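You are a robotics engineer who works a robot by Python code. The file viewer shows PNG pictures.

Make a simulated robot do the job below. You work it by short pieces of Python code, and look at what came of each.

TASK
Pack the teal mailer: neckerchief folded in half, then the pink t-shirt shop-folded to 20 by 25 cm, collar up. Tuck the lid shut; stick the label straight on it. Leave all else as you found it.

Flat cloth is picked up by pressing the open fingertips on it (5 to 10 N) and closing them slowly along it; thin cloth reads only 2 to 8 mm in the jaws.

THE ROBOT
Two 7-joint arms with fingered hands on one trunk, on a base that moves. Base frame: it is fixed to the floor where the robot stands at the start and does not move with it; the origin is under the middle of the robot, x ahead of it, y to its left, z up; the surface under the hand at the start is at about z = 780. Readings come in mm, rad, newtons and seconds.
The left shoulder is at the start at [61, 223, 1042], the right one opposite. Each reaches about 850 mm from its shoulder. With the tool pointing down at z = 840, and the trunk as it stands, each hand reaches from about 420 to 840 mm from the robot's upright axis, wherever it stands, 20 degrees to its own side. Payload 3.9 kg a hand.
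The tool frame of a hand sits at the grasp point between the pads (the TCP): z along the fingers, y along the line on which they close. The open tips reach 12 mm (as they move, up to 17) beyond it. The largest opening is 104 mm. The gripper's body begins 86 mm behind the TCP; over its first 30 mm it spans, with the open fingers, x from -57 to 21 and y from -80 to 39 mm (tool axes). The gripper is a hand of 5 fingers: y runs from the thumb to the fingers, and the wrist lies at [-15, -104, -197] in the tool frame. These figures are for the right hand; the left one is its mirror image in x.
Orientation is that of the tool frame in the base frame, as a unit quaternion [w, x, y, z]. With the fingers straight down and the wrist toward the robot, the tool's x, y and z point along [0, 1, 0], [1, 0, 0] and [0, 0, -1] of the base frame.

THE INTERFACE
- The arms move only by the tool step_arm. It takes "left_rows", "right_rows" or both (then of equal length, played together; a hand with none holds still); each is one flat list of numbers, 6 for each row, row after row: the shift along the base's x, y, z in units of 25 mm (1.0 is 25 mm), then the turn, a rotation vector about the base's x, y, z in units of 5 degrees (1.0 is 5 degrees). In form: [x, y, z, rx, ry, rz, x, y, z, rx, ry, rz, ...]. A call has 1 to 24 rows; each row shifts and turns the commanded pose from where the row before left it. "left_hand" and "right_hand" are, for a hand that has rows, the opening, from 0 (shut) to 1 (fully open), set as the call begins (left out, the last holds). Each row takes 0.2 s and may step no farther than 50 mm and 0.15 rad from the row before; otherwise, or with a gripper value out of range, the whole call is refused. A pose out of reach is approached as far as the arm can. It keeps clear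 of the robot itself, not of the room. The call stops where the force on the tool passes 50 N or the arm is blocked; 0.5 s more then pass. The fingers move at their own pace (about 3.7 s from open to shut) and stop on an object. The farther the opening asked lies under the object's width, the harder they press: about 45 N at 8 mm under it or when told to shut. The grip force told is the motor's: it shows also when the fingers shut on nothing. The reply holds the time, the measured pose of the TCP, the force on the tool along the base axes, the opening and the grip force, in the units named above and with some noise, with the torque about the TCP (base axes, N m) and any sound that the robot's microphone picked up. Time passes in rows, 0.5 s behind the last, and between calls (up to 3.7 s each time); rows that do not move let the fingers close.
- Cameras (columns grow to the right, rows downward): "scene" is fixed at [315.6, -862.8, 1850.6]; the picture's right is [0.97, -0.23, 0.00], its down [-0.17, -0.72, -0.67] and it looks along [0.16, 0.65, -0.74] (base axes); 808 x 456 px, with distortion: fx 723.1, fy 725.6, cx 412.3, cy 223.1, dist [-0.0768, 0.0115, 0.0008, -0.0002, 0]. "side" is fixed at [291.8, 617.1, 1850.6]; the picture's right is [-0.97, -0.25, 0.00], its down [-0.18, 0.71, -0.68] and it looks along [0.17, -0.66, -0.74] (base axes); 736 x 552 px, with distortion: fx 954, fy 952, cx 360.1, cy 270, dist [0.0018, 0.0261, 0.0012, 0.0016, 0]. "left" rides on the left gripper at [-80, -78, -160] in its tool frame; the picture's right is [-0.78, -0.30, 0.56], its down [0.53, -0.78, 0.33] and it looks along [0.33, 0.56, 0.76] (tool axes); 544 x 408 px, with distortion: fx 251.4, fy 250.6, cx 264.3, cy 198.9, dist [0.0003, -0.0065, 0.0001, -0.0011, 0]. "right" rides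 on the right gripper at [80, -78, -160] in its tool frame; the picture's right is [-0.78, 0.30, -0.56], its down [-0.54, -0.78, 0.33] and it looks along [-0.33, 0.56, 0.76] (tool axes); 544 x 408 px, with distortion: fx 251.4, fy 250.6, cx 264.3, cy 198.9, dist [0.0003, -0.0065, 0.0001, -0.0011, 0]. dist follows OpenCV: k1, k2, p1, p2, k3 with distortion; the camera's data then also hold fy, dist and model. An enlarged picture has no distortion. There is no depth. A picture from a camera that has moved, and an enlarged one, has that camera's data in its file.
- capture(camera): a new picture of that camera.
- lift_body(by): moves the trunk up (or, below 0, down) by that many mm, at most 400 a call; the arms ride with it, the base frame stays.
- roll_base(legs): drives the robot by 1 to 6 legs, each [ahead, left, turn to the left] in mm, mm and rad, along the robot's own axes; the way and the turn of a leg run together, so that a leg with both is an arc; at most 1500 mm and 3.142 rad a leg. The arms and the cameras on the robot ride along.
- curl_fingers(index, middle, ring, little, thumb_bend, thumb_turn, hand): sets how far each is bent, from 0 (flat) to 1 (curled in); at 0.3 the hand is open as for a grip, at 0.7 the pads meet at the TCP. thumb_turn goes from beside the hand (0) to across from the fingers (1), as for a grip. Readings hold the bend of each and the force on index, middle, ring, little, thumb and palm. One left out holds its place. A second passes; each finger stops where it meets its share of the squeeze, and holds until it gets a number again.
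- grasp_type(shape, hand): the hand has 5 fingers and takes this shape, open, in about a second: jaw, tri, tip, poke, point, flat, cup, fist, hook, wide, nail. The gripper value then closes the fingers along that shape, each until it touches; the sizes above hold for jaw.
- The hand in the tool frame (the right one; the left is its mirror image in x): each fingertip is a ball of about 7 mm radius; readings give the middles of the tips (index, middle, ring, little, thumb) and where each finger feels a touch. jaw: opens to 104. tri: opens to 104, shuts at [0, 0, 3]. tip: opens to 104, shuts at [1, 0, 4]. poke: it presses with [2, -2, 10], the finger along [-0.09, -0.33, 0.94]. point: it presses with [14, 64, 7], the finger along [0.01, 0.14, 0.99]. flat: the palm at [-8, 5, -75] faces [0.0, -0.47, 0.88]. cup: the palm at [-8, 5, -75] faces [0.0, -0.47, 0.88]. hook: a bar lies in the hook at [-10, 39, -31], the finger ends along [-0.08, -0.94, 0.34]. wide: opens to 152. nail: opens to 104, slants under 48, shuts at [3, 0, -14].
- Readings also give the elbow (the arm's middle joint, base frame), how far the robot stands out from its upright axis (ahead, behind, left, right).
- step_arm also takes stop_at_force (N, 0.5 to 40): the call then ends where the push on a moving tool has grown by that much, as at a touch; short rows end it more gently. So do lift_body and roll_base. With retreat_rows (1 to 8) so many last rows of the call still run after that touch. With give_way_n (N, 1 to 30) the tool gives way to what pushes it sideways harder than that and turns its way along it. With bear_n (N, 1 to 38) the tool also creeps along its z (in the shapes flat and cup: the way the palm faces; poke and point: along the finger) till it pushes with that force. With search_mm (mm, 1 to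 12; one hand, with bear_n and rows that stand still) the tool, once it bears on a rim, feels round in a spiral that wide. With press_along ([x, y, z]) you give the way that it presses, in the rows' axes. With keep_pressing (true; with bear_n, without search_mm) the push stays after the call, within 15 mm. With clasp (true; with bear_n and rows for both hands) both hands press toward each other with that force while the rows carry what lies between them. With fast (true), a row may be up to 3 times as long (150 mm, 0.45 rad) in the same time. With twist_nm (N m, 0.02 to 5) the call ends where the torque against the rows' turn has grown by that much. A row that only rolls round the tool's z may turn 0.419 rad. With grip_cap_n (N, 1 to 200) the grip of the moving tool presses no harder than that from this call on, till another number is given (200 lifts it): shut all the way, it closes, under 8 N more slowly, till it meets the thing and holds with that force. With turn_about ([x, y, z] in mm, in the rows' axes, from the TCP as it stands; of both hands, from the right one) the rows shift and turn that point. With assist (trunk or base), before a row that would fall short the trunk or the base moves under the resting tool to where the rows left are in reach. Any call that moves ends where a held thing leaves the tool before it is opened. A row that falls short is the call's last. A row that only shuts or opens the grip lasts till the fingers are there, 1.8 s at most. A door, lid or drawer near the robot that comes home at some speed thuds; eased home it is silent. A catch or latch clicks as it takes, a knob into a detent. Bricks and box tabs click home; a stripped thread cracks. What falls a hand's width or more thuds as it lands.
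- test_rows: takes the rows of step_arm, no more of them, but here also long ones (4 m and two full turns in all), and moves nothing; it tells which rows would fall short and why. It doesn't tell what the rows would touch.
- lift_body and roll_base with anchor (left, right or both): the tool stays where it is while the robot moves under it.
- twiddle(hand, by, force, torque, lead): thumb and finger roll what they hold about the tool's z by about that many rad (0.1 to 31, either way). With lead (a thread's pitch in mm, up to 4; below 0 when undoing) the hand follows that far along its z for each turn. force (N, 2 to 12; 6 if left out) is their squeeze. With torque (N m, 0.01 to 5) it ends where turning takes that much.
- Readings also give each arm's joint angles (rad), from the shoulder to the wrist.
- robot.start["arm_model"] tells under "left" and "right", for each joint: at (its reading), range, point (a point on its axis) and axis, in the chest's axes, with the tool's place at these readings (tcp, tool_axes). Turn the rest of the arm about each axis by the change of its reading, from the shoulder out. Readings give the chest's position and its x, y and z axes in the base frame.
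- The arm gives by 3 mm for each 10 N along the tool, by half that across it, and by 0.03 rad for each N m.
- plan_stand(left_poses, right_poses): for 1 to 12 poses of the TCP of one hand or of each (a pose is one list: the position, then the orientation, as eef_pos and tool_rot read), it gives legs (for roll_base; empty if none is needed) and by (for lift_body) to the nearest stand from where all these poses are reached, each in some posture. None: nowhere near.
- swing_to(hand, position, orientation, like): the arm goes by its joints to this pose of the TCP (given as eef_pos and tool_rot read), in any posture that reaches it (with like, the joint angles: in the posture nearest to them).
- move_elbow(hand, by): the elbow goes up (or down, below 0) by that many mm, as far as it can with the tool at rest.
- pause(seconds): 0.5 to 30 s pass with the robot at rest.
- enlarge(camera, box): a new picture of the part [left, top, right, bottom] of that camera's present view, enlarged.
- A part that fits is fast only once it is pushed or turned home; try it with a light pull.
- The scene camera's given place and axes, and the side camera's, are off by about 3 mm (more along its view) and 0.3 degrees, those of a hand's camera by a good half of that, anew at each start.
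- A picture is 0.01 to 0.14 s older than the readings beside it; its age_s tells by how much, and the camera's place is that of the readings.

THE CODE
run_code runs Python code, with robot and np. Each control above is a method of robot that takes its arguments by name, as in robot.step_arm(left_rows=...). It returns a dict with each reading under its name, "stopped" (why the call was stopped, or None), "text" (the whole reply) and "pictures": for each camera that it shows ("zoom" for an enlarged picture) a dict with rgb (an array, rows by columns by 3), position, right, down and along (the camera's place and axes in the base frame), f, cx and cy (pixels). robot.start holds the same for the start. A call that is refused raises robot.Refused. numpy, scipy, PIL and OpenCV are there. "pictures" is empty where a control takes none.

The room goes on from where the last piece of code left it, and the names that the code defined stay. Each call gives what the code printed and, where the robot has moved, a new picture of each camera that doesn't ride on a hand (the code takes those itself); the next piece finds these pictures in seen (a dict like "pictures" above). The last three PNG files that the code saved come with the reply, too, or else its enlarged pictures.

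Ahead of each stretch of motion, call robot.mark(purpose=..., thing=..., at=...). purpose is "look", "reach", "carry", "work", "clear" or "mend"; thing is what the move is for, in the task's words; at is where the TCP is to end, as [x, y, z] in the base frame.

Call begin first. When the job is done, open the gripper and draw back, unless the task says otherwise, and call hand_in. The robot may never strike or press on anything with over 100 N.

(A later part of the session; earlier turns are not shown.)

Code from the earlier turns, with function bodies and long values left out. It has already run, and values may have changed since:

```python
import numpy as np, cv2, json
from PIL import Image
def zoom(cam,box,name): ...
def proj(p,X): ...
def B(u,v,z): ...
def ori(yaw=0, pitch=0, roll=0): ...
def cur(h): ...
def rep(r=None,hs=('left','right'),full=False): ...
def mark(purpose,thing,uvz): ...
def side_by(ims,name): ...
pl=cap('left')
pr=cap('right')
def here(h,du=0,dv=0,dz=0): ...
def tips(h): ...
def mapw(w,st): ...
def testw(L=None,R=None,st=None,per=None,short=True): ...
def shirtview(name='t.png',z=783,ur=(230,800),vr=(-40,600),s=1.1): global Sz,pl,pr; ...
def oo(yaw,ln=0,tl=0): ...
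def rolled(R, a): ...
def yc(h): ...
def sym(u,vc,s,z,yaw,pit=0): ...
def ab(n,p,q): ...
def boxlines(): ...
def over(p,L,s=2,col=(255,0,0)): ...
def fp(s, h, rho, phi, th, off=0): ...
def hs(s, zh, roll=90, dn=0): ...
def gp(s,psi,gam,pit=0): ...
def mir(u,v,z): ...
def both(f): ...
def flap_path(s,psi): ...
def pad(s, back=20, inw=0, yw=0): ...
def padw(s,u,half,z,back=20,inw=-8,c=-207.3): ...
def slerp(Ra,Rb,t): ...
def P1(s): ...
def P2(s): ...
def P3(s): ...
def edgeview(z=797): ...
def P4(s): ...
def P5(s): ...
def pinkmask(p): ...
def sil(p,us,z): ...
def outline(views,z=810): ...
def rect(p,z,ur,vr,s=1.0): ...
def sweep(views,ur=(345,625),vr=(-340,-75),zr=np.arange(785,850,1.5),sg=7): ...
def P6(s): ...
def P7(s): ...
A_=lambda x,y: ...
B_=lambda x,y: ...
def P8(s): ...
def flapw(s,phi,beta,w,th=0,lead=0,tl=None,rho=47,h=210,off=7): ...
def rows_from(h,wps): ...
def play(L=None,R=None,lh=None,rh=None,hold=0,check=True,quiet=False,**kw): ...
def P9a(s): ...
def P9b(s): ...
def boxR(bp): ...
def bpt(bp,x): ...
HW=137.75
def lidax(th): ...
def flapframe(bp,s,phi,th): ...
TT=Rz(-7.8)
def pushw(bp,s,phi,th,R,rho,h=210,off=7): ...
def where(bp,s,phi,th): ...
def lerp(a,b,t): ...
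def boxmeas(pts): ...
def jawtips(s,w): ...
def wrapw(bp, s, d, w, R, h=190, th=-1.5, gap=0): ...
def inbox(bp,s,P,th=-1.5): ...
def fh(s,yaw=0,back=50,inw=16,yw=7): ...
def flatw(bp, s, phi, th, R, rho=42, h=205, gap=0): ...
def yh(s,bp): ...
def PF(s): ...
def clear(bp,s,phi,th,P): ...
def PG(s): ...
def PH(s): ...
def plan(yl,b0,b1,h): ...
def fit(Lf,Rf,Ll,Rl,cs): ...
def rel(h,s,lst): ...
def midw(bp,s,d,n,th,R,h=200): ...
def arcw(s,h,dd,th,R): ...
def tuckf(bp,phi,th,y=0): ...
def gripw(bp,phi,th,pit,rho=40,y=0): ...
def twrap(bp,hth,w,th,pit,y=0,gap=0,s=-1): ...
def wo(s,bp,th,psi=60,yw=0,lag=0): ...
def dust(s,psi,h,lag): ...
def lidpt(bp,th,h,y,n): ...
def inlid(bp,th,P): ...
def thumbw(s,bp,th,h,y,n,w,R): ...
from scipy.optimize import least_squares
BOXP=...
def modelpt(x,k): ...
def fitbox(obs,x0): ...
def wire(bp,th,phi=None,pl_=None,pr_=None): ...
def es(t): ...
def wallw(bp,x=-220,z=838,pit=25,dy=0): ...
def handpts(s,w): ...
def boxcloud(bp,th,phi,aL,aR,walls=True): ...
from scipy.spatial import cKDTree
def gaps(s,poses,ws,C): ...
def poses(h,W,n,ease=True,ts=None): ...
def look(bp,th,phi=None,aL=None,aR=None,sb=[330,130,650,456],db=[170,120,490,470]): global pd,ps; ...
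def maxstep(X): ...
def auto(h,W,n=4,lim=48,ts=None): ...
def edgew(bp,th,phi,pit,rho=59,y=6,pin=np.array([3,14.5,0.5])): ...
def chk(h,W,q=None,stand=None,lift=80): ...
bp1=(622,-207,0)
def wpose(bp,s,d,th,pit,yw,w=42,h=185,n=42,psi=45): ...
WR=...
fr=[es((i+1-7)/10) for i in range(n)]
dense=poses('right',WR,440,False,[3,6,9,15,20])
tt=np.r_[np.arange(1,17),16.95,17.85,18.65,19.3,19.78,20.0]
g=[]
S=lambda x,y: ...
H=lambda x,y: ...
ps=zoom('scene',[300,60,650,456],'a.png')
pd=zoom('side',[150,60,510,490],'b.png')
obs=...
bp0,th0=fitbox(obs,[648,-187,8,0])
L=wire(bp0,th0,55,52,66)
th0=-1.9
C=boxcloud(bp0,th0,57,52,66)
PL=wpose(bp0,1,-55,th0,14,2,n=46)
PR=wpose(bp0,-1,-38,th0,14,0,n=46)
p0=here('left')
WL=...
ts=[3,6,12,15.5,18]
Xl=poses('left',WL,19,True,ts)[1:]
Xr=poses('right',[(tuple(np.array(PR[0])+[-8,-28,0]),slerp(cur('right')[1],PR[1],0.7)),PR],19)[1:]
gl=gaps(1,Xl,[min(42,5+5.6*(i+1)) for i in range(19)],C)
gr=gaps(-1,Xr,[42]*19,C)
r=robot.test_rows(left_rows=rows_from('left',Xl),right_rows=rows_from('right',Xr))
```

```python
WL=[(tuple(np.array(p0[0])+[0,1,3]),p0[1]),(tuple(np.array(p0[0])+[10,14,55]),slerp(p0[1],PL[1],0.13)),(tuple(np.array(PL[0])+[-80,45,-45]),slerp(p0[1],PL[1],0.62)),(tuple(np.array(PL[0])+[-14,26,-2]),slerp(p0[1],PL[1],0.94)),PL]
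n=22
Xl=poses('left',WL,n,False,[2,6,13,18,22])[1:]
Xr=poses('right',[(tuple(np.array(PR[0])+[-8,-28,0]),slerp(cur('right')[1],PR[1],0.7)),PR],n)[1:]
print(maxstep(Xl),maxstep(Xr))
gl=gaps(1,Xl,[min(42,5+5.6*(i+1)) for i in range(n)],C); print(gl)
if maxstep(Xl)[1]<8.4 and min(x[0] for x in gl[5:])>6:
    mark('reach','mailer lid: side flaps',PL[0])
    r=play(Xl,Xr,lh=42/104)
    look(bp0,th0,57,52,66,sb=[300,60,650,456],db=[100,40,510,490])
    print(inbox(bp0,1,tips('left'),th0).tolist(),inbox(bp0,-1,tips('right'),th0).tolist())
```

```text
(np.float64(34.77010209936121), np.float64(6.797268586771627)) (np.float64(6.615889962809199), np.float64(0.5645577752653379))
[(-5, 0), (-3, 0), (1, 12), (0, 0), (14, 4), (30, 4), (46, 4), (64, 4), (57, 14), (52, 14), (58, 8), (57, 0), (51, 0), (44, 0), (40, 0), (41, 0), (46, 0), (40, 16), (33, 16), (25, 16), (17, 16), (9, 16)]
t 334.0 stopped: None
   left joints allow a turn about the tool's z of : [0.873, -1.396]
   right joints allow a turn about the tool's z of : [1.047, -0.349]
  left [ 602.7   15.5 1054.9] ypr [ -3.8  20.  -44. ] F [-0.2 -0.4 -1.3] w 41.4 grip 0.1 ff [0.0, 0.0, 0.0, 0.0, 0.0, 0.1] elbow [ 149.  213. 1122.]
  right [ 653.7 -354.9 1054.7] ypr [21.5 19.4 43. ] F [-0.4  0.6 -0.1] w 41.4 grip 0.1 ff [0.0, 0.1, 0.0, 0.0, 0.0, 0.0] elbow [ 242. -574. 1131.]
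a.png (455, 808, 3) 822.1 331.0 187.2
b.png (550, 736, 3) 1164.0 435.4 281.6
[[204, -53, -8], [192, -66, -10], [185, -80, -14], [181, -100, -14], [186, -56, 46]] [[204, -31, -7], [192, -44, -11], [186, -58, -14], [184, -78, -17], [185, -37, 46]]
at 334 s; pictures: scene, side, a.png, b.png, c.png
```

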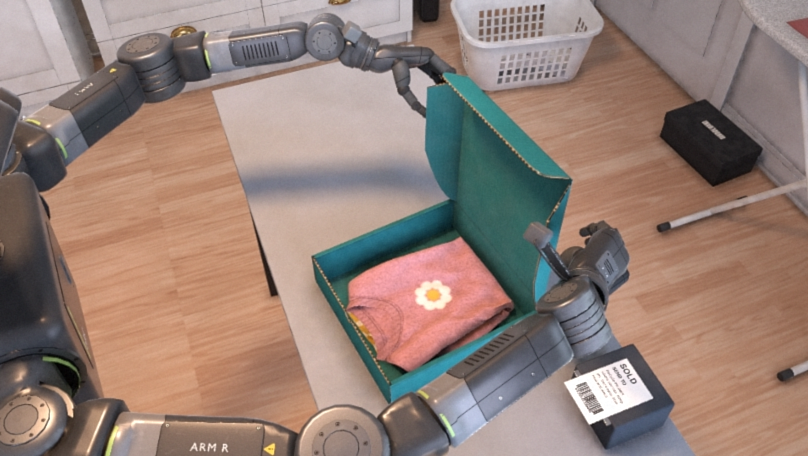

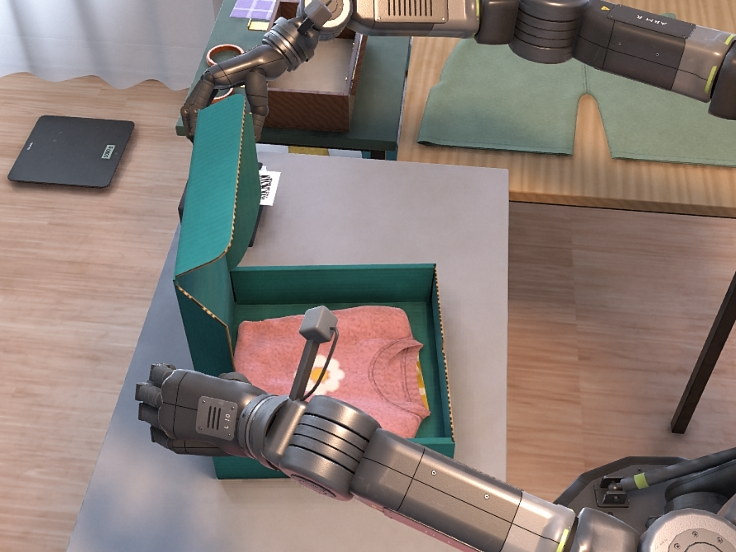

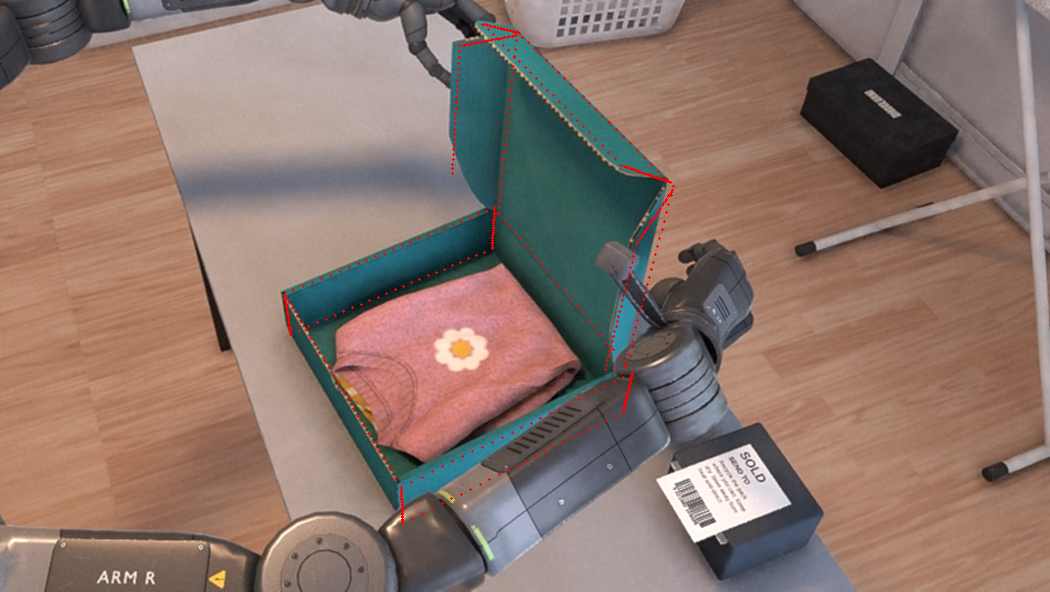

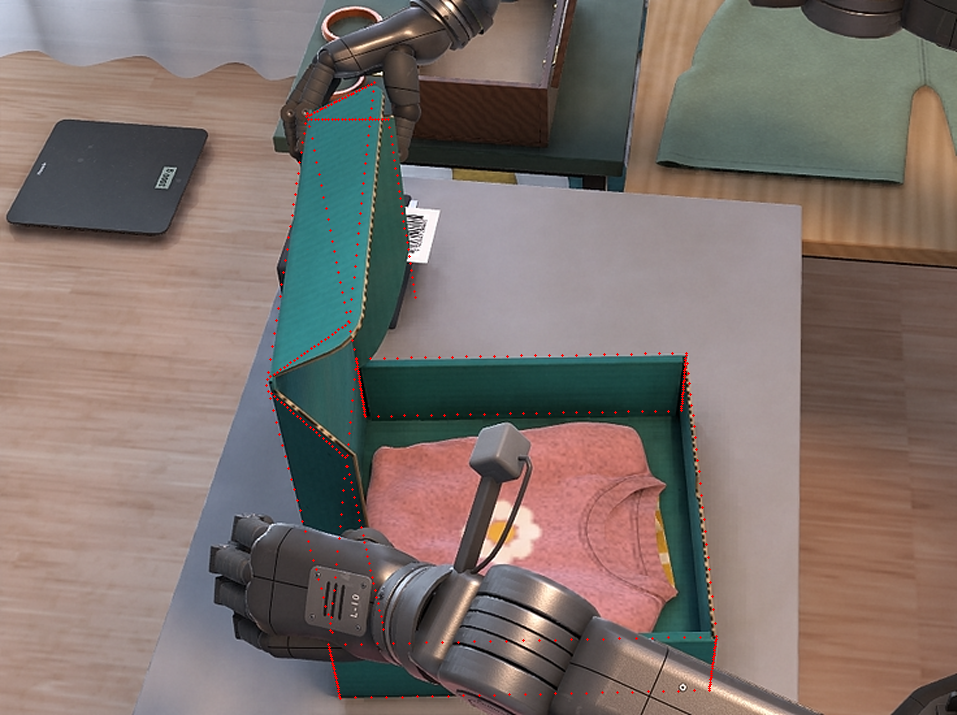

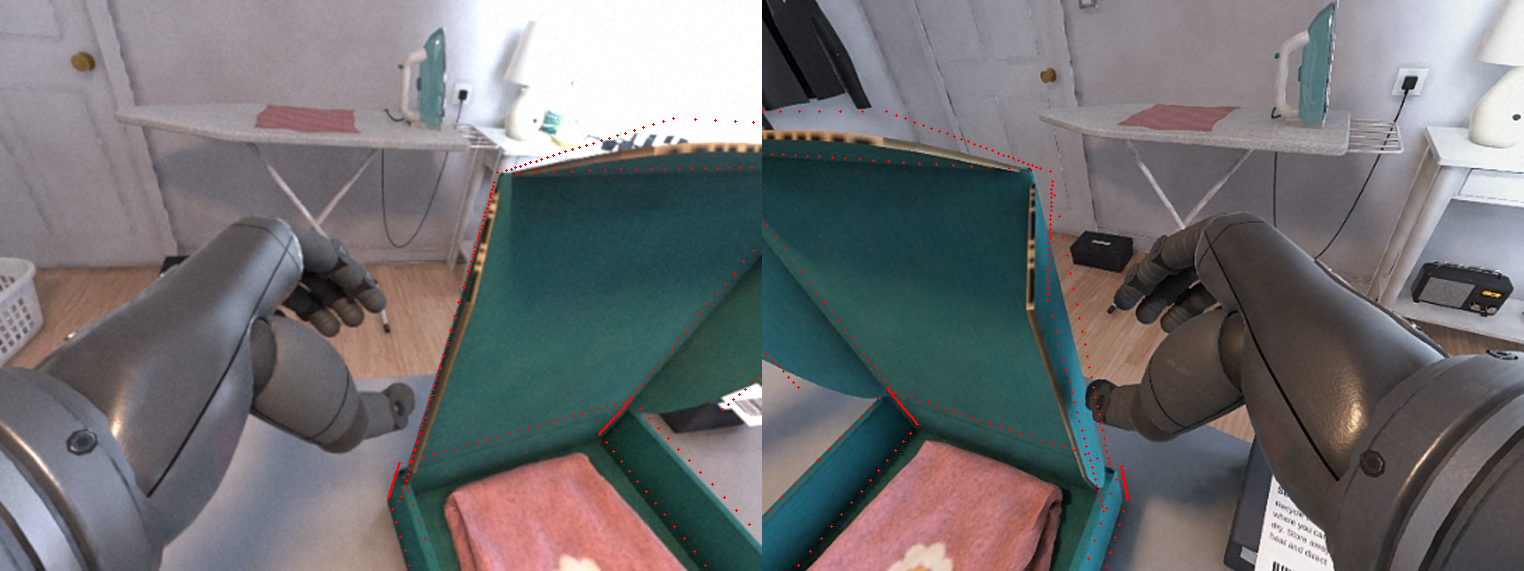

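```python
HL=lambda x,y:((x+.5)/1.4-.5,(y+.5)/1.4-.5); HR=lambda x,y:((x-762+.5)/1.4-.5,(y+.5)/1.4-.5)
def modelpt(x,k):
    bp=x[:3]; th=x[3]
    if k in BOXP: return bpt(bp,BOXP[k])
    if k=='LL': return lidpt(bp,th,284,HW,0)
    if k=='LR': return lidpt(bp,th,284,-HW,0)
    if k in('DL','DR'):
        s_=1 if k=='DL' else -1; a=np.radians(x[4] if s_==1 else x[5]); return lidpt(bp,th,255,s_*(HW+62*np.cos(a)),62*np.sin(a))
def fitbox(obs,x0):
    x0=np.array(x0,float)
    f=lambda x: np.concatenate([proj(p,B(*modelpt(x,k)))[0]-np.array(uv) for p,k,uv in obs]+[1e-3*(x[3:]-x0[3:])])
    r=least_squares(f,x0); print('bp',r.x[:3].round(1),'th,aL,aR',r.x[3:].round(1),'res',r.fun[:2*len(obs)].round(1)); return tuple(r.x[:3]),r.x[3]
obs=[(pd,'FLt',S(716,637)),(pd,'FLb',S(710,690)),(pd,'FRt',S(687,355)),(ps,'FLt',S(282,291)),(pd,'LL',S(272,381)),(ps,'LR',S(668,181)),(pl,'LL',HL(499,175)),(pr,'LR',HR(1032,172)),(pl,'DL',HL(472,305)),(pr,'DR',HR(1030,308)),(ps,'DL',S(453,42)),(pd,'DL',S(350,458))]
bp0,th0=fitbox(obs,list(bp0)+[0,52,66])
print(inbox(bp0,1,tips('left'),th0).tolist(),inbox(bp0,-1,tips('right'),th0).tolist())
L=wire(bp0,th0,61,53,66); side_by([over(pl,L,1.4),over(pr,L,1.4)],'c.png')
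```

```text
bp [ 641.2 -174.9    8. ] th,aL,aR [-0.9 54.5 67.7] res [ 0.7  1.5 -0.2  2.  -0.8 -0.4  0.5  1.   1.7  5.  -0.7  2.8 -0.2 -0.2  4.3  0.3 -1.5 -3.8  0.   0.4  0.4  4.1  4.6  0.7]
[[204, -50, -12], [192, -62, -14], [185, -77, -18], [181, -97, -18], [186, -53, 42]] [[204, -34, -11], [192, -47, -14], [185, -62, -17], [184, -81, -20], [186, -40, 43]]
at 334 s; pictures: c.png
```

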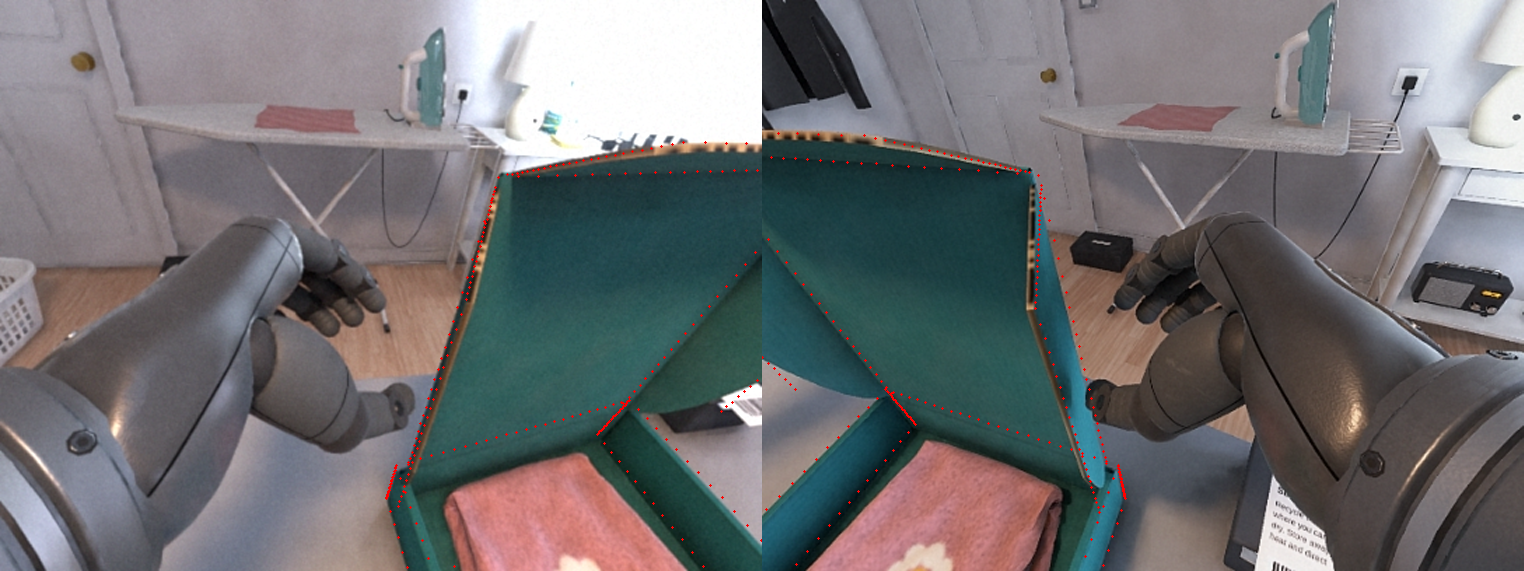

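```python
seq=[(-0.5,-46,-32),(1,-39,-25),(4,-35,-21.5),(8,-32,-19),(12,-29,-16.5),(16,-26.5,-14.5),(18.5,-22.5,-11),(20,-17,-6),(21,-10.5,0),(21.5,-4.5,5),(22,0.5,9.5),(22,3,12)]
Xl=[];Xr=[]
for i,(th,dl,dr) in enumerate(seq):
    f=(i+1)/len(seq); nn=43-2*f
    Xl.append(wpose(bp0,1,dl,th,14+4*f,2-12*f,n=nn)); Xr.append(wpose(bp0,-1,dr,th,14+4*f,0-5*f,n=nn))
for s,X in ((1,Xl),(-1,Xr)):
    for k in (6,8,11): print(s,k,inbox(bp0,s,np.array(X[k][0])+jawtips(s,42)@(TT@X[k][1]).T,seq[k][0]).tolist())
C=boxcloud(bp0,22,61,103,113)
for s,X in ((1,Xl),(-1,Xr)):
    P,rr=handpts(s,42); d=cKDTree(C).query(np.array(X[-1][0])+P@(TT@X[-1][1]).T)[0]-rr; print(d.round())
mark('work','mailer lid: fold the side flaps in',Xr[-1][0])
r=play(Xl,Xr)
look(bp0,22,61,103,113,sb=[300,60,650,456],db=[100,40,510,490])
```

```text
1 6 [[186, -13, -14], [174, -24, -15], [165, -39, -16], [164, -58, -18], [185, -22, 42]]
1 8 [[185, 1, -14], [172, -10, -15], [163, -25, -16], [162, -44, -19], [185, -10, 41]]
1 11 [[185, 18, -14], [172, 6, -15], [163, -8, -17], [162, -27, -21], [185, 3, 41]]
-1 6 [[186, -3, -14], [174, -15, -15], [165, -29, -15], [164, -49, -17], [185, -11, 42]]
-1 8 [[184, 8, -15], [172, -3, -15], [163, -18, -15], [162, -37, -17], [185, 0, 42]]
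-1 11 [[184, 22, -15], [172, 10, -15], [163, -4, -16], [162, -24, -18], [185, 12, 41]]
[  5.  15.  26.  28.   7.  17.  31.  37.  10.  24.  39.  47.  26.  36.  47.  56.  -1.  11.  22.  36.  35.  52.  75.  51.  69.  92.  67.  84. 106. 102. 123.  60.  93.]
[  6.  15.  25.  24.   7.  15.  28.  32.   7.  21.  35.  42.  21.  32.  42.  51.  -1.   9.  20.  34.  29.  46.  69.  46.  64.  87.  61.  79. 101.  92. 111.  51.  82.]
t 336.9 stopped: None
   left_touch : [[-6.9, 22.3, 3.7], None, None, None, [-3.8, -32.3, 10.2]]
   right_touch : [None, None, None, None, [3.2, -28.8, 8.4]]
   left joints allow a turn about the tool's z of : [0.0, -1.92]
   right joints allow a turn about the tool's z of : [1.92, -1.047]
  left [ 542.8  -54.9 1025. ] ypr [-17.3  22.4 -39.1] F [ 0.4  2.7 -0.1] w 43.9 grip 0.0 ff [1.1, 0.0, 0.0, 0.1, 3.1, 0.0] elbow [ 135.  227. 1105.]
  right [ 578.5 -311.8 1025.8] ypr [29.7 24.2 41.1] F [ 0.3 -2.6  0. ] w 42.8 grip 0.1 ff [0.0, 0.1, 0.1, 0.0, 2.6, 0.0] elbow [ 207. -634. 1117.]
a.png (455, 808, 3) 822.1 331.0 187.2
b.png (550, 736, 3) 1164.0 435.4 281.6
at 337 s; pictures: scene, side, a.png, b.png, c.png
```

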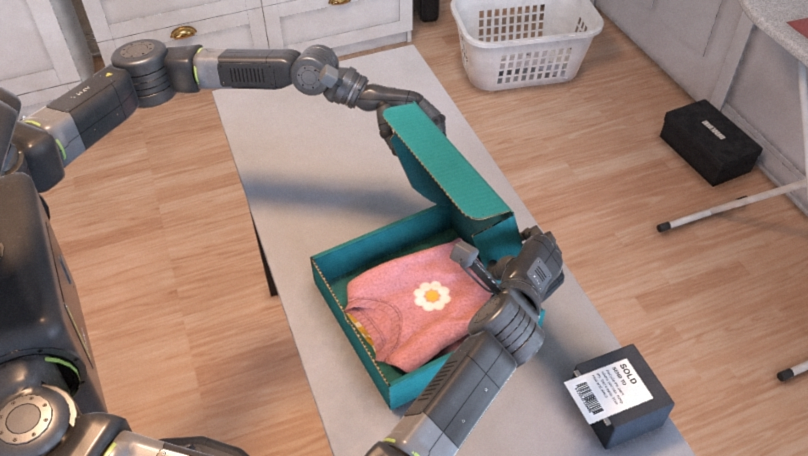

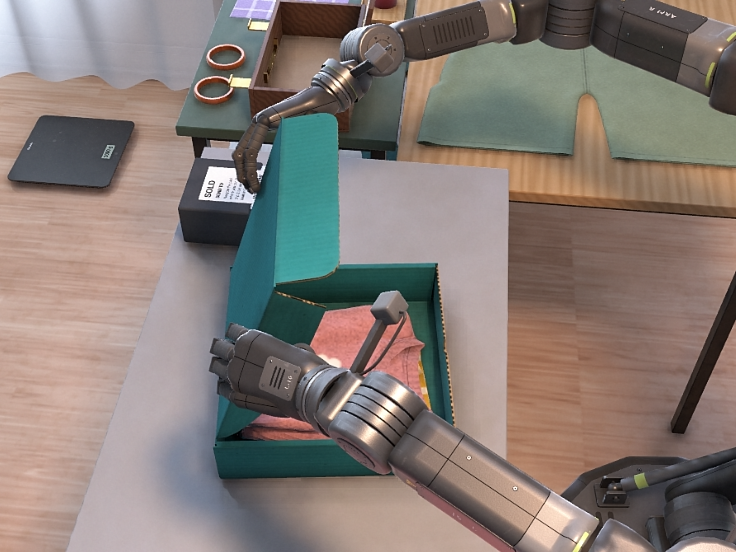

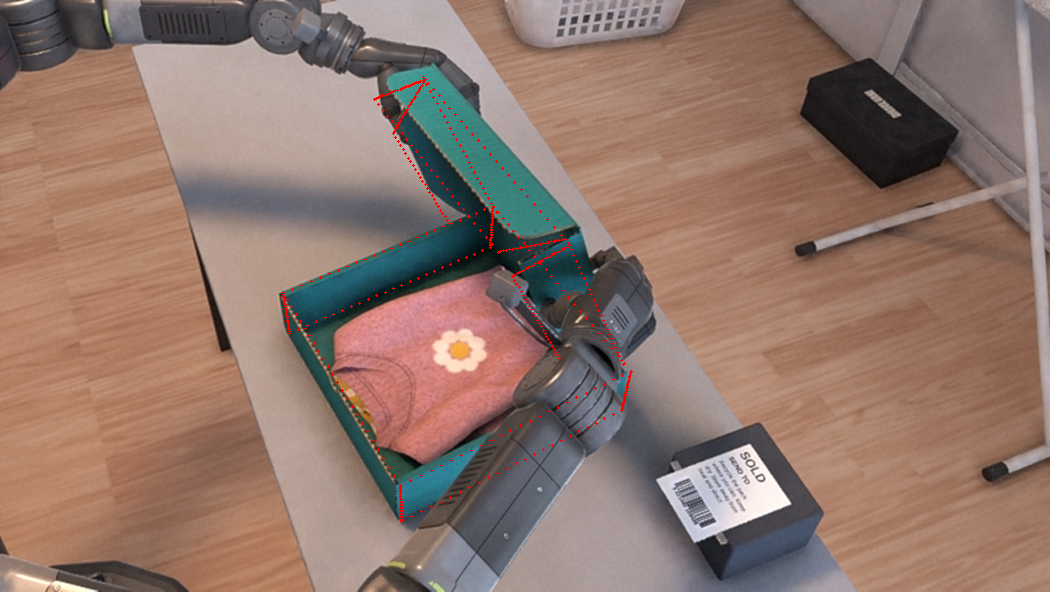

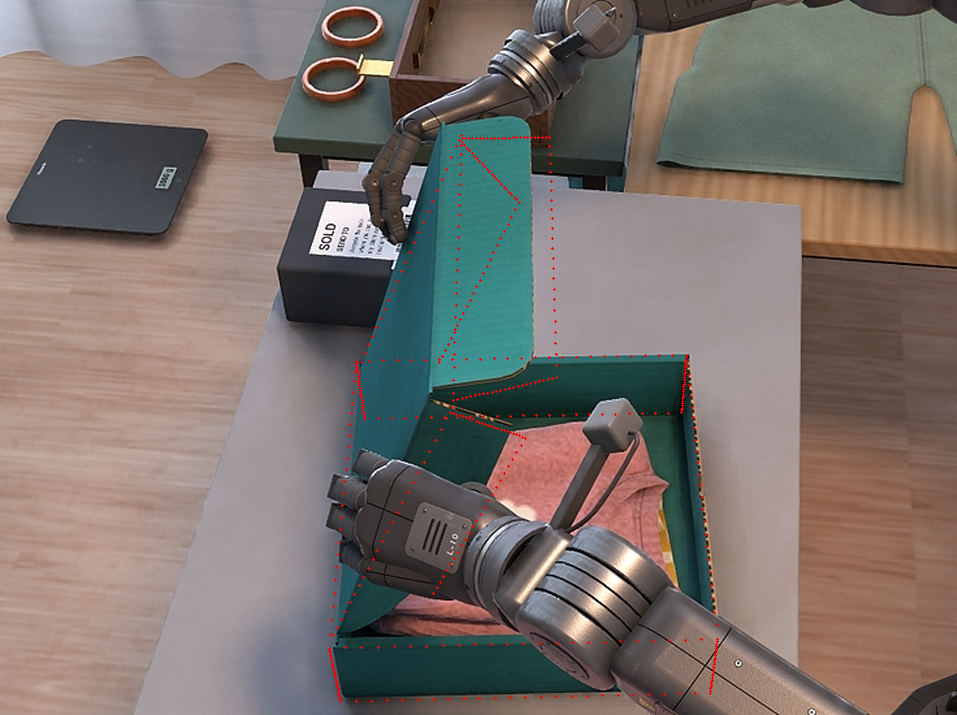

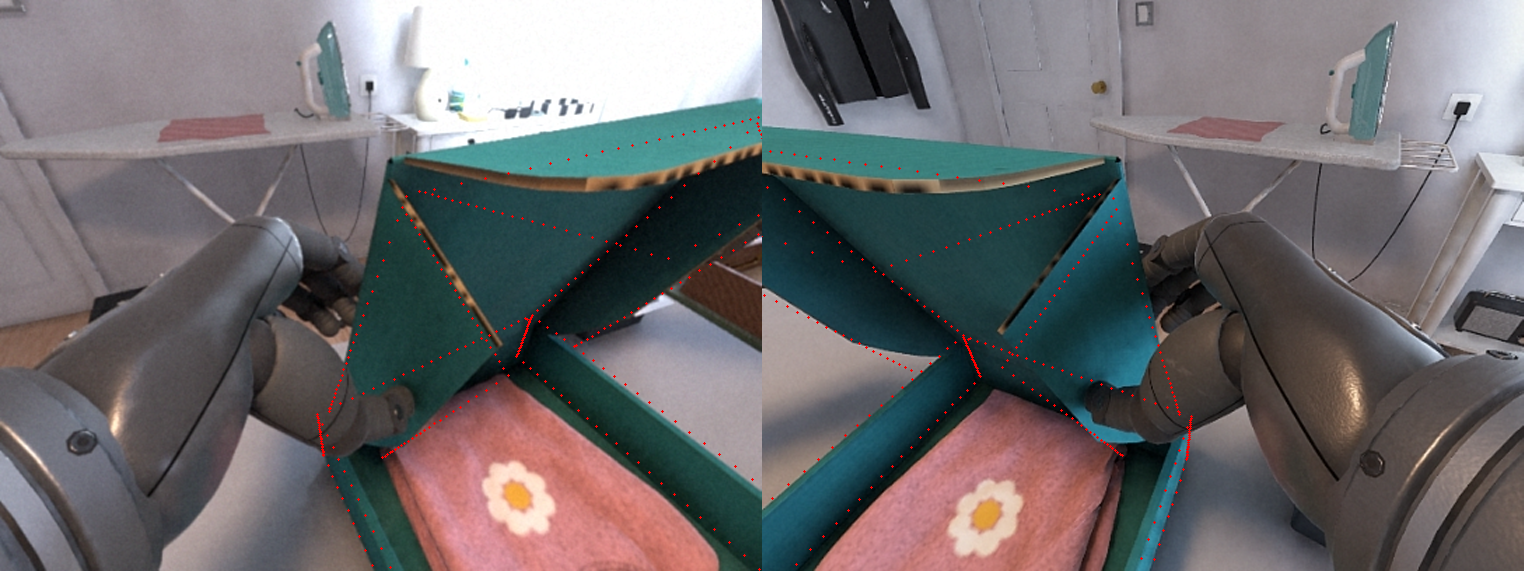

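```python
print(inbox(bp0,1,tips('left'),18.8).tolist(),inbox(bp0,-1,tips('right'),18.8).tolist())
def wr(s,d,th,pit,yw,h=185,gap=0,w=43): return wrapw(bp0,s,d,w,wo(s,bp0,pit,45,yw,0),h,th,gap)
def topw(bp,th,h,w,yw=-18,pit=28,y=0,gap=0):
    R=ori(bp[2]+yw,pit,0); eh,n=lidax(th); eh=boxR(bp)@eh; n=boxR(bp)@n; ey=boxR(bp)@np.array([0,1.,0]); t=jawtips(1,w)@(TT@R).T
    return (tuple(bpt(bp,[0,0,859])+eh*(h-t[4]@eh)+ey*(y-t[4]@ey)+n*(-(7+gap)-(t[:4]@n).max())),R)
WL=[wr(1,3,33,24,-10),wr(1,3,48,32,-10),wr(1,-3,58,37,-12),wr(1,-14,65,40,-16)]
WR=[wr(-1,12,33,24,-6),wr(-1,12,48,32,-9),wr(-1,1,58,37,-22),wr(-1,-13,65,40,-36),wr(-1,-14,68,41,-48)]
for s,X in ((1,WL),(-1,WR)):
    for k,th in zip(range(len(X)),(33,48,58,65,68)): print(s,th,np.round(X[k][0]),inbox(bp0,s,np.array(X[k][0])+jawtips(s,43)@(TT@X[k][1]).T,th).tolist())
for w in (43,48):
  for yw in (0,-18):
    for th,h in ((68,310),(68,284),(80,284)):
        X=topw(bp0,th,h,w,yw); print(w,yw,th,np.round(X[0]),inlid(bp0,th,np.array(X[0])+jawtips(1,w)@(TT@X[1]).T).tolist())
q=chk('left',WL+[topw(bp0,68,335,43,gap=12),topw(bp0,80,284,43)]); q=chk('right',WR)
```

```text
[[183, 18, -3], [172, 5, -5], [164, -9, -9], [160, -28, -13], [182, 1, 53]] [[185, 21, -4], [172, 8, -5], [165, -6, -7], [163, -25, -11], [183, 11, 53]]
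1 33 [ 509.  -61. 1001.] [[180, 18, -7], [167, 6, -8], [157, -8, -9], [156, -27, -13], [185, 3, 48]]
1 48 [480. -65. 966.] [[173, 18, -9], [161, 6, -8], [151, -8, -8], [149, -27, -12], [185, 3, 45]]
1 58 [466. -62. 940.] [[168, 14, -10], [156, 2, -8], [146, -12, -8], [144, -31, -12], [185, -3, 43]]
1 65 [459. -54. 921.] [[165, 6, -10], [153, -5, -8], [143, -19, -7], [140, -37, -13], [185, -14, 40]]
-1 33 [ 544. -314. 1001.] [[179, 23, -8], [167, 11, -8], [158, -3, -8], [157, -22, -10], [185, 12, 48]]
-1 48 [ 516. -317.  966.] [[173, 26, -10], [161, 14, -8], [151, 0, -8], [149, -19, -11], [185, 12, 45]]
-1 58 [ 503. -323.  940.] [[170, 27, -8], [157, 16, -8], [146, 3, -9], [143, -15, -17], [185, 1, 42]]
-1 65 [ 497. -331.  924.] [[170, 25, -8], [156, 15, -9], [143, 4, -12], [138, -12, -23], [185, -13, 34]]
-1 68 [ 495. -328.  920.] [[172, 32, -8], [157, 24, -10], [144, 15, -15], [137, 2, -28], [185, -14, 25]]
43 0 68 [ 368. -213.  958.] [[272, -6, -7], [272, 11, -7], [275, 28, -9], [284, 42, -19], [310, 0, 36]]
43 0 68 [ 391. -210.  948.] [[246, -6, -7], [246, 11, -7], [249, 28, -9], [258, 42, -19], [284, 0, 36]]
43 0 80 [ 384. -211.  897.] [[238, -6, -7], [238, 11, -7], [240, 28, -10], [247, 42, -21], [284, 0, 27]]
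43 -18 68 [ 368. -221.  959.] [[276, -21, -7], [271, -5, -9], [269, 11, -13], [274, 26, -24], [310, 0, 35]]
43 -18 68 [ 392. -217.  949.] [[250, -21, -7], [245, -5, -9], [243, 11, -13], [248, 26, -24], [284, 0, 35]]
43 -18 80 [ 384. -219.  898.] [[242, -21, -7], [237, -5, -8], [234, 11, -11], [237, 26, -23], [284, 0, 27]]
48 0 68 [ 368. -213.  955.] [[269, -6, -7], [269, 11, -7], [271, 28, -9], [281, 42, -19], [310, 0, 40]]
48 0 68 [ 392. -210.  945.] [[243, -6, -7], [243, 11, -7], [245, 28, -9], [255, 42, -19], [284, 0, 40]]
48 0 80 [ 386. -211.  896.] [[234, -6, -7], [234, 11, -7], [236, 28, -10], [244, 42, -21], [284, 0, 30]]
48 -18 68 [ 369. -221.  957.] [[273, -23, -7], [268, -7, -9], [266, 10, -13], [271, 25, -24], [310, 0, 39]]
48 -18 68 [ 393. -218.  947.] [[247, -23, -7], [242, -7, -9], [240, 10, -13], [245, 25, -24], [284, 0, 39]]
48 -18 80 [ 385. -219.  896.] [[239, -23, -7], [233, -7, -8], [230, 10, -11], [233, 25, -23], [284, 0, 30]]
  left [ 509.  -61. 1001.] [ 1.5   0.81 -1.48  1.56  1.43 -0.31  0.72] 0.1 0.0 elbow [ 111.  252. 1094.] wrist [ 365.   87. 1088.]
  left [480. -65. 966.] [ 1.24  0.87 -1.3   1.71  0.87 -0.23  1.03] 0.1 0.0 elbow [  82.  262. 1043.] wrist [ 325.   81. 1035.]
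  left [466. -62. 940.] [ 1.1   0.88 -1.23  1.73  0.72 -0.15  1.01] 0.0 0.0 elbow [  66.  265. 1019.] wrist [ 310.   87. 1000.]
  left [459. -54. 921.] [ 1.16  0.92 -1.36  1.7   0.74 -0.02  0.95] 0.0 0.0 elbow [  63.  271. 1030.] wrist [308. 100. 981.]
  left [ 349. -223.  979.] [ 1.05  0.22 -1.12  2.18  0.07 -1.69  1.02] 0.1 0.0 elbow [163.  86. 953.] wrist [ 170. -176. 1104.]
  left [ 384. -219.  898.] [ 0.93  0.29 -1.2   2.02 -0.05 -1.42  1.08] 0.0 0.0 elbow [134. 106. 925.] wrist [ 204. -172. 1023.]
  right [ 544. -314. 1001.] [ 1.49  0.9  -1.47  1.46  2.1  -0.33  0.05] 0.1 0.0 elbow [ 183. -659. 1097.] wrist [ 435. -491. 1083.]
  right [ 516. -317.  966.] [ 1.24  0.95 -1.28  1.57  2.16 -0.25 -0.26] 0.0 0.0 elbow [ 158. -674. 1052.] wrist [ 404. -498. 1033.]
  right [ 503. -323.  940.] [ 1.07  0.9  -1.04  1.47  2.23 -0.52 -0.63] 0.0 0.0 elbow [ 154. -664. 1019.] wrist [ 418. -515. 1018.]
  right [ 497. -331.  924.] [ 1.11  0.84 -1.02  1.34  2.22 -0.77 -0.83] 0.2 0.0 elbow [ 168. -650. 1019.] wrist [ 444. -524. 1025.]
  right [ 495. -328.  920.] [ 1.2   0.78 -1.06  1.24  2.16 -0.96 -0.91] 0.0 0.0 elbow [ 189. -632. 1032.] wrist [ 467. -512. 1045.]
at 337 s; pictures: none, as the robot has not moved
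```

```python
rep(None,full=True)
HOV=topw(bp0,68,338,46,-18,gap=12)
WLf=WL+[(tuple(np.array(WL[-1][0])+[-28,18,42]),slerp(WL[-1][1],HOV[1],0.3)),((372,-120,1012),slerp(WL[-1][1],HOV[1],0.75)),HOV]
n=22
Xl=poses('left',WLf,n,False,[3.5,6.5,9,11,14,18,22])[1:]
Xr=poses('right',WR,13,False,[3.5,6.5,9,11,13])[1:]; Xr+=[Xr[-1]]*(n-13)
print(maxstep(Xl),maxstep(Xr))
C=boxcloud(bp0,68,61,90,90); print(gaps(1,Xl[11:],[43]*11,C), gaps(-1,Xr[12:13],[43],C))
r=robot.test_rows(left_rows=rows_from('left',Xl),right_rows=rows_from('right',Xr)); print(r['text'][:500])
```

```text
left [ 542.8  -54.9 1025. ] ypr [-17.3  22.4 -39.1] F [ 0.4  2.7 -0.1] w 43.9 grip 0.0 ff [1.1, 0.0, 0.0, 0.1, 3.1, 0.0] elbow [ 135.  227. 1105.]
     tips [[-5.9, 28.2, 4.6], [11.5, 27.3, 4.0], [27.3, 29.4, -0.3], [43.8, 29.9, -12.0], [0.9, -30.5, 2.4]] q [1.525, 0.71, -1.388, 1.349, 1.714, -0.503, 0.48]
  right [ 578.5 -311.8 1025.8] ypr [29.7 24.2 41.1] F [ 0.3 -2.6  0. ] w 42.8 grip 0.1 ff [0.0, 0.1, 0.1, 0.0, 2.6, 0.0] elbow [ 207. -634. 1117.]
     tips [[6.7, 27.7, 4.3], [-11.4, 27.4, 4.4], [-26.4, 28.6, -0.6], [-41.7, 31.0, -12.6], [0.4, -29.5, 2.8]] q [1.576, 0.791, -1.489, 1.262, 2.133, -0.482, 0.11]
(np.float64(34.835757491405325), np.float64(3.925403525619322)) (np.float64(15.825928092848162), np.float64(7.158127803009935))
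[(14, 16), (23, 16), (28, 16), (24, 16), (12, 16), (16, 16), (27, 16), (32, 16), (35, 16), (30, 4), (15, 4)] [(0, 0)]
every row is in reach
left fingertips at the last pose, as now bent (base frame): [[401.0, -184.0, 989.0], [402.0, -167.0, 989.0], [401.0, -151.0, 993.0], [397.0, -134.0, 1004.0], [349.0, -175.0, 964.0]]
right fingertips at the last pose, as now bent (base frame): [[537.0, -229.0, 930.0], [553.0, -233.0, 927.0], [569.0, -238.0, 928.0], [584.0, -245.0, 936.0], [526.0, -280.0, 904.0]]
at 337 s; pictures: scene, side
```

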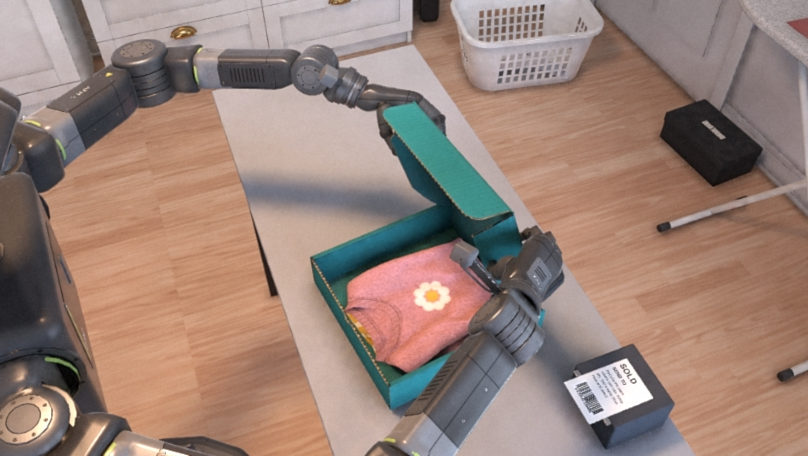

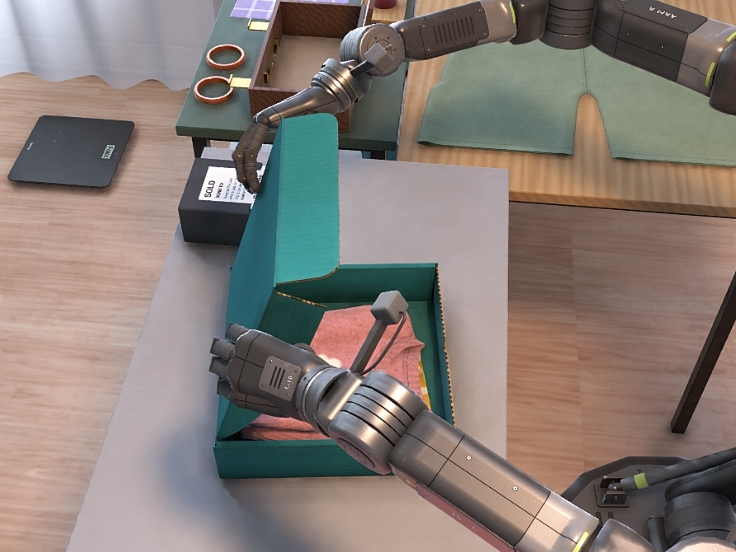

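```python
WLa=WL+[(tuple(np.array(WL[-1][0])+[-12,14,14]),WL[-1][1])]
Xl=poses('left',WLa,14,False,[3.8,6.8,9.3,11.5,14])[1:]
Xr=poses('right',WR,14,False,[3.8,6.8,9.3,11.5,14])[1:]
mark('work','mailer lid: lower it, side flaps inside',Xr[-1][0])
r=play(Xl,Xr)
look(bp0,68,61,90,90,sb=[290,180,600,440],db=[150,180,510,500])
```

```text
t 340.2 stopped: stopped in row 14 (left hand): the held thing left the tool; the commanded pose is now the measured one
   right_touch : [[7.1, 24.4, 9.7], None, None, None, None]
   left joints allow a turn about the tool's z of : [5.236, -2.967]
   right joints allow a turn about the tool's z of : [0.524, -1.047]
   stopped in row 14 (left hand) : the held thing left the tool; the commanded pose is now the measured one
  left [451.1 -46.9 925.9] ypr [-33.8  43.  -24.7] F [-0.2 -0.7 -0.9] w 43.2 grip 0.1 ff [0.0, 0.0, 0.2, 0.0, 0.0, 0.0] elbow [  53.  276. 1038.]
  right [ 495.5 -328.5  921.5] ypr [65.8 29.  12.8] F [1.1 0.1 2.3] w 41.0 grip 0.0 ff [2.6, 0.0, 0.0, 0.0, 0.0, 0.1] elbow [ 180. -643. 1033.]
a.png (455, 808, 3) 1257.5 345.9 75.0
b.png (550, 736, 3) 1638.0 419.9 154.9
at 340 s; pictures: scene, side, a.png, b.png, c.png
```

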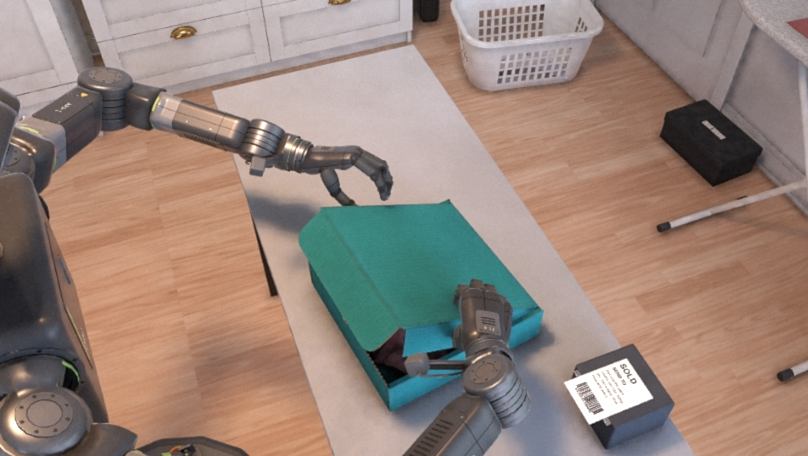

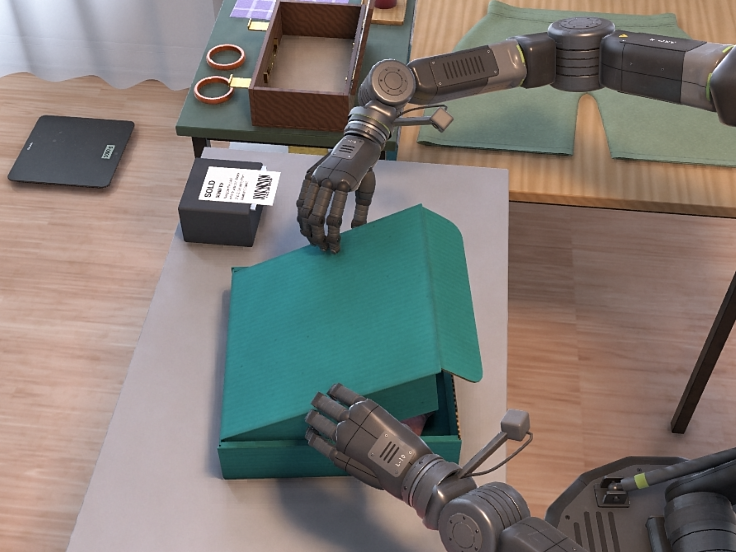

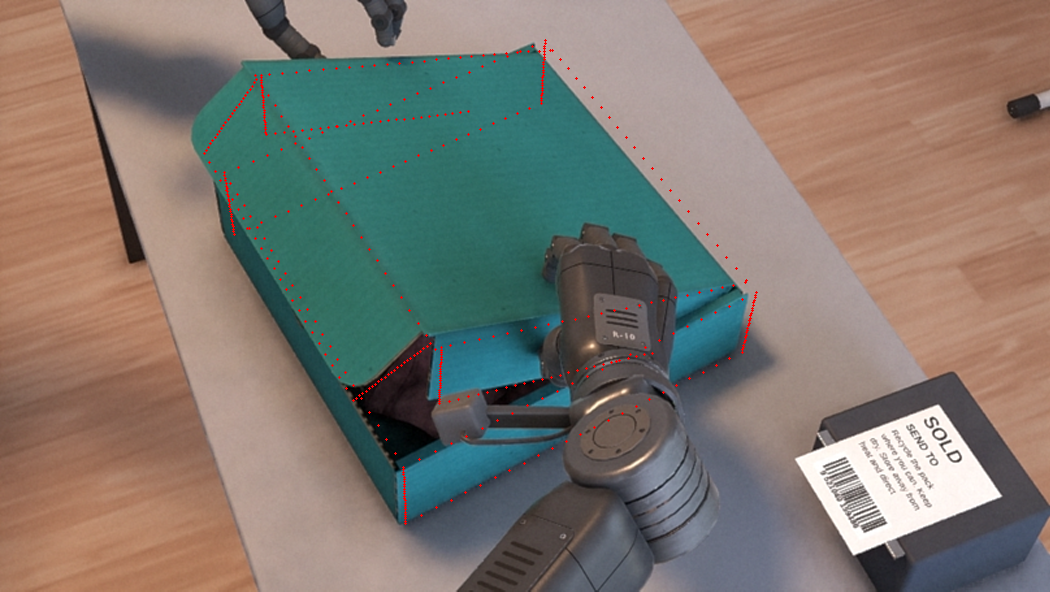

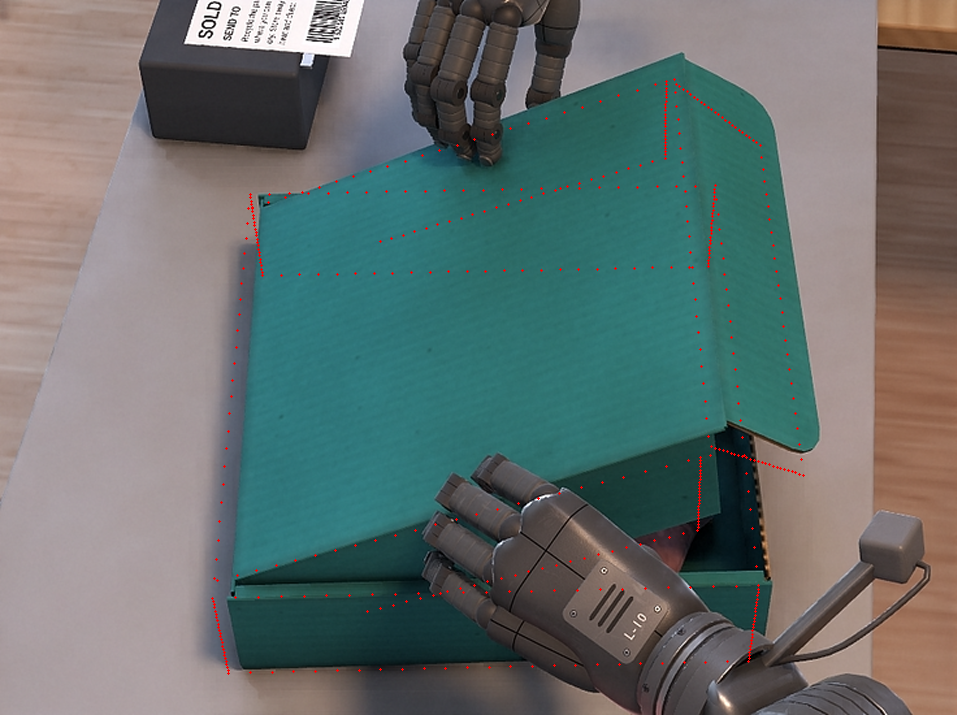

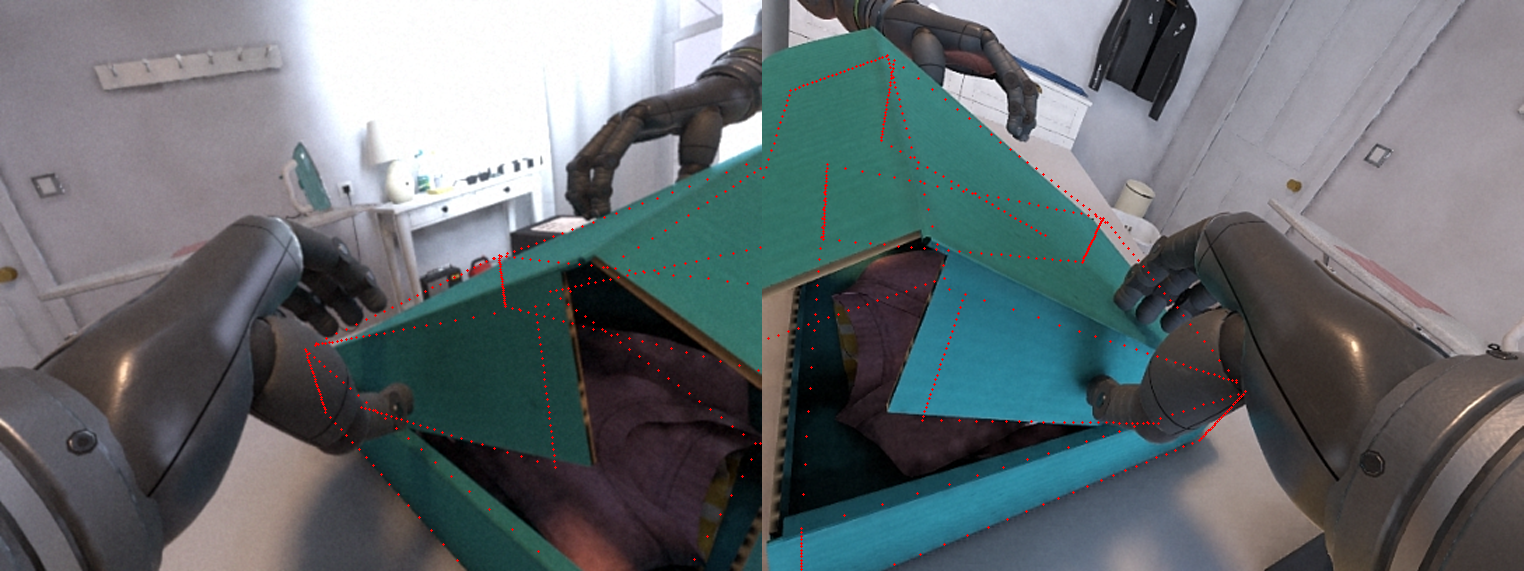

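```python
ps=zoom('scene',[290,180,600,440],'a.png'); pd=zoom('side',[150,180,510,500],'b.png')
obs=[(pd,'RLt',S(228,600)),(pd,'RLb',S(240,668)),(pd,'FLt',S(772,585)),(pd,'RRt',S(258,195)),(ps,'RRt',S(748,295)),(ps,'RRb',S(742,352)),(ps,'FRt',S(397,474)),(ps,'FRb',S(400,523)),(ps,'RLt',S(534,44)),(pd,'LL',S(726,427)),(pd,'LR',S(683,55)),(ps,'LR',S(431,336)),(ps,'LL',S(243,62)),(pr,'LR',HR(930,239)),(pr,'LL',HR(874,30)),(pl,'LL',HL(580,265))]
bp0,th0=fitbox(obs,list(bp0)+[66])
print(inbox(bp0,1,tips('left'),th0).tolist(),inbox(bp0,-1,tips('right'),th0).tolist())
L=wire(bp0,th0,61,90,90)
Image.fromarray(over(ps,L,1.3)).save('a.png'); Image.fromarray(over(pd,L,1.3)).save('b.png')
side_by([over(pl,L,1.4),over(pr,L,1.4)],'c.png')
```

```text
a.png (455, 808, 3) 1257.5 345.9 75.0
b.png (550, 736, 3) 1638.0 419.9 154.9
bp [ 630.6 -175.8    8.3] th,aL,aR [65.] res [ 4.2 -1.6  6.6  4.   5.7 -1.8  5.3 -0.6 -2.6  1.3 -8.5  3.2 -4.3  0.5 -4.3  5.6 -1.2  0.5 -1.6  6.8 -0.4  3.7 -1.6  3.4  1.8  3.2  8.5  9.2  3.6  1.1 -7.9 -2. ]
[[163, -1, -17], [151, -12, -16], [141, -26, -16], [136, -45, -21], [183, -23, 32]] [[163, 31, -5], [148, 21, -8], [137, 12, -14], [129, -1, -27], [176, -9, 30]]
at 340 s; pictures: a.png, b.png, c.png
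```

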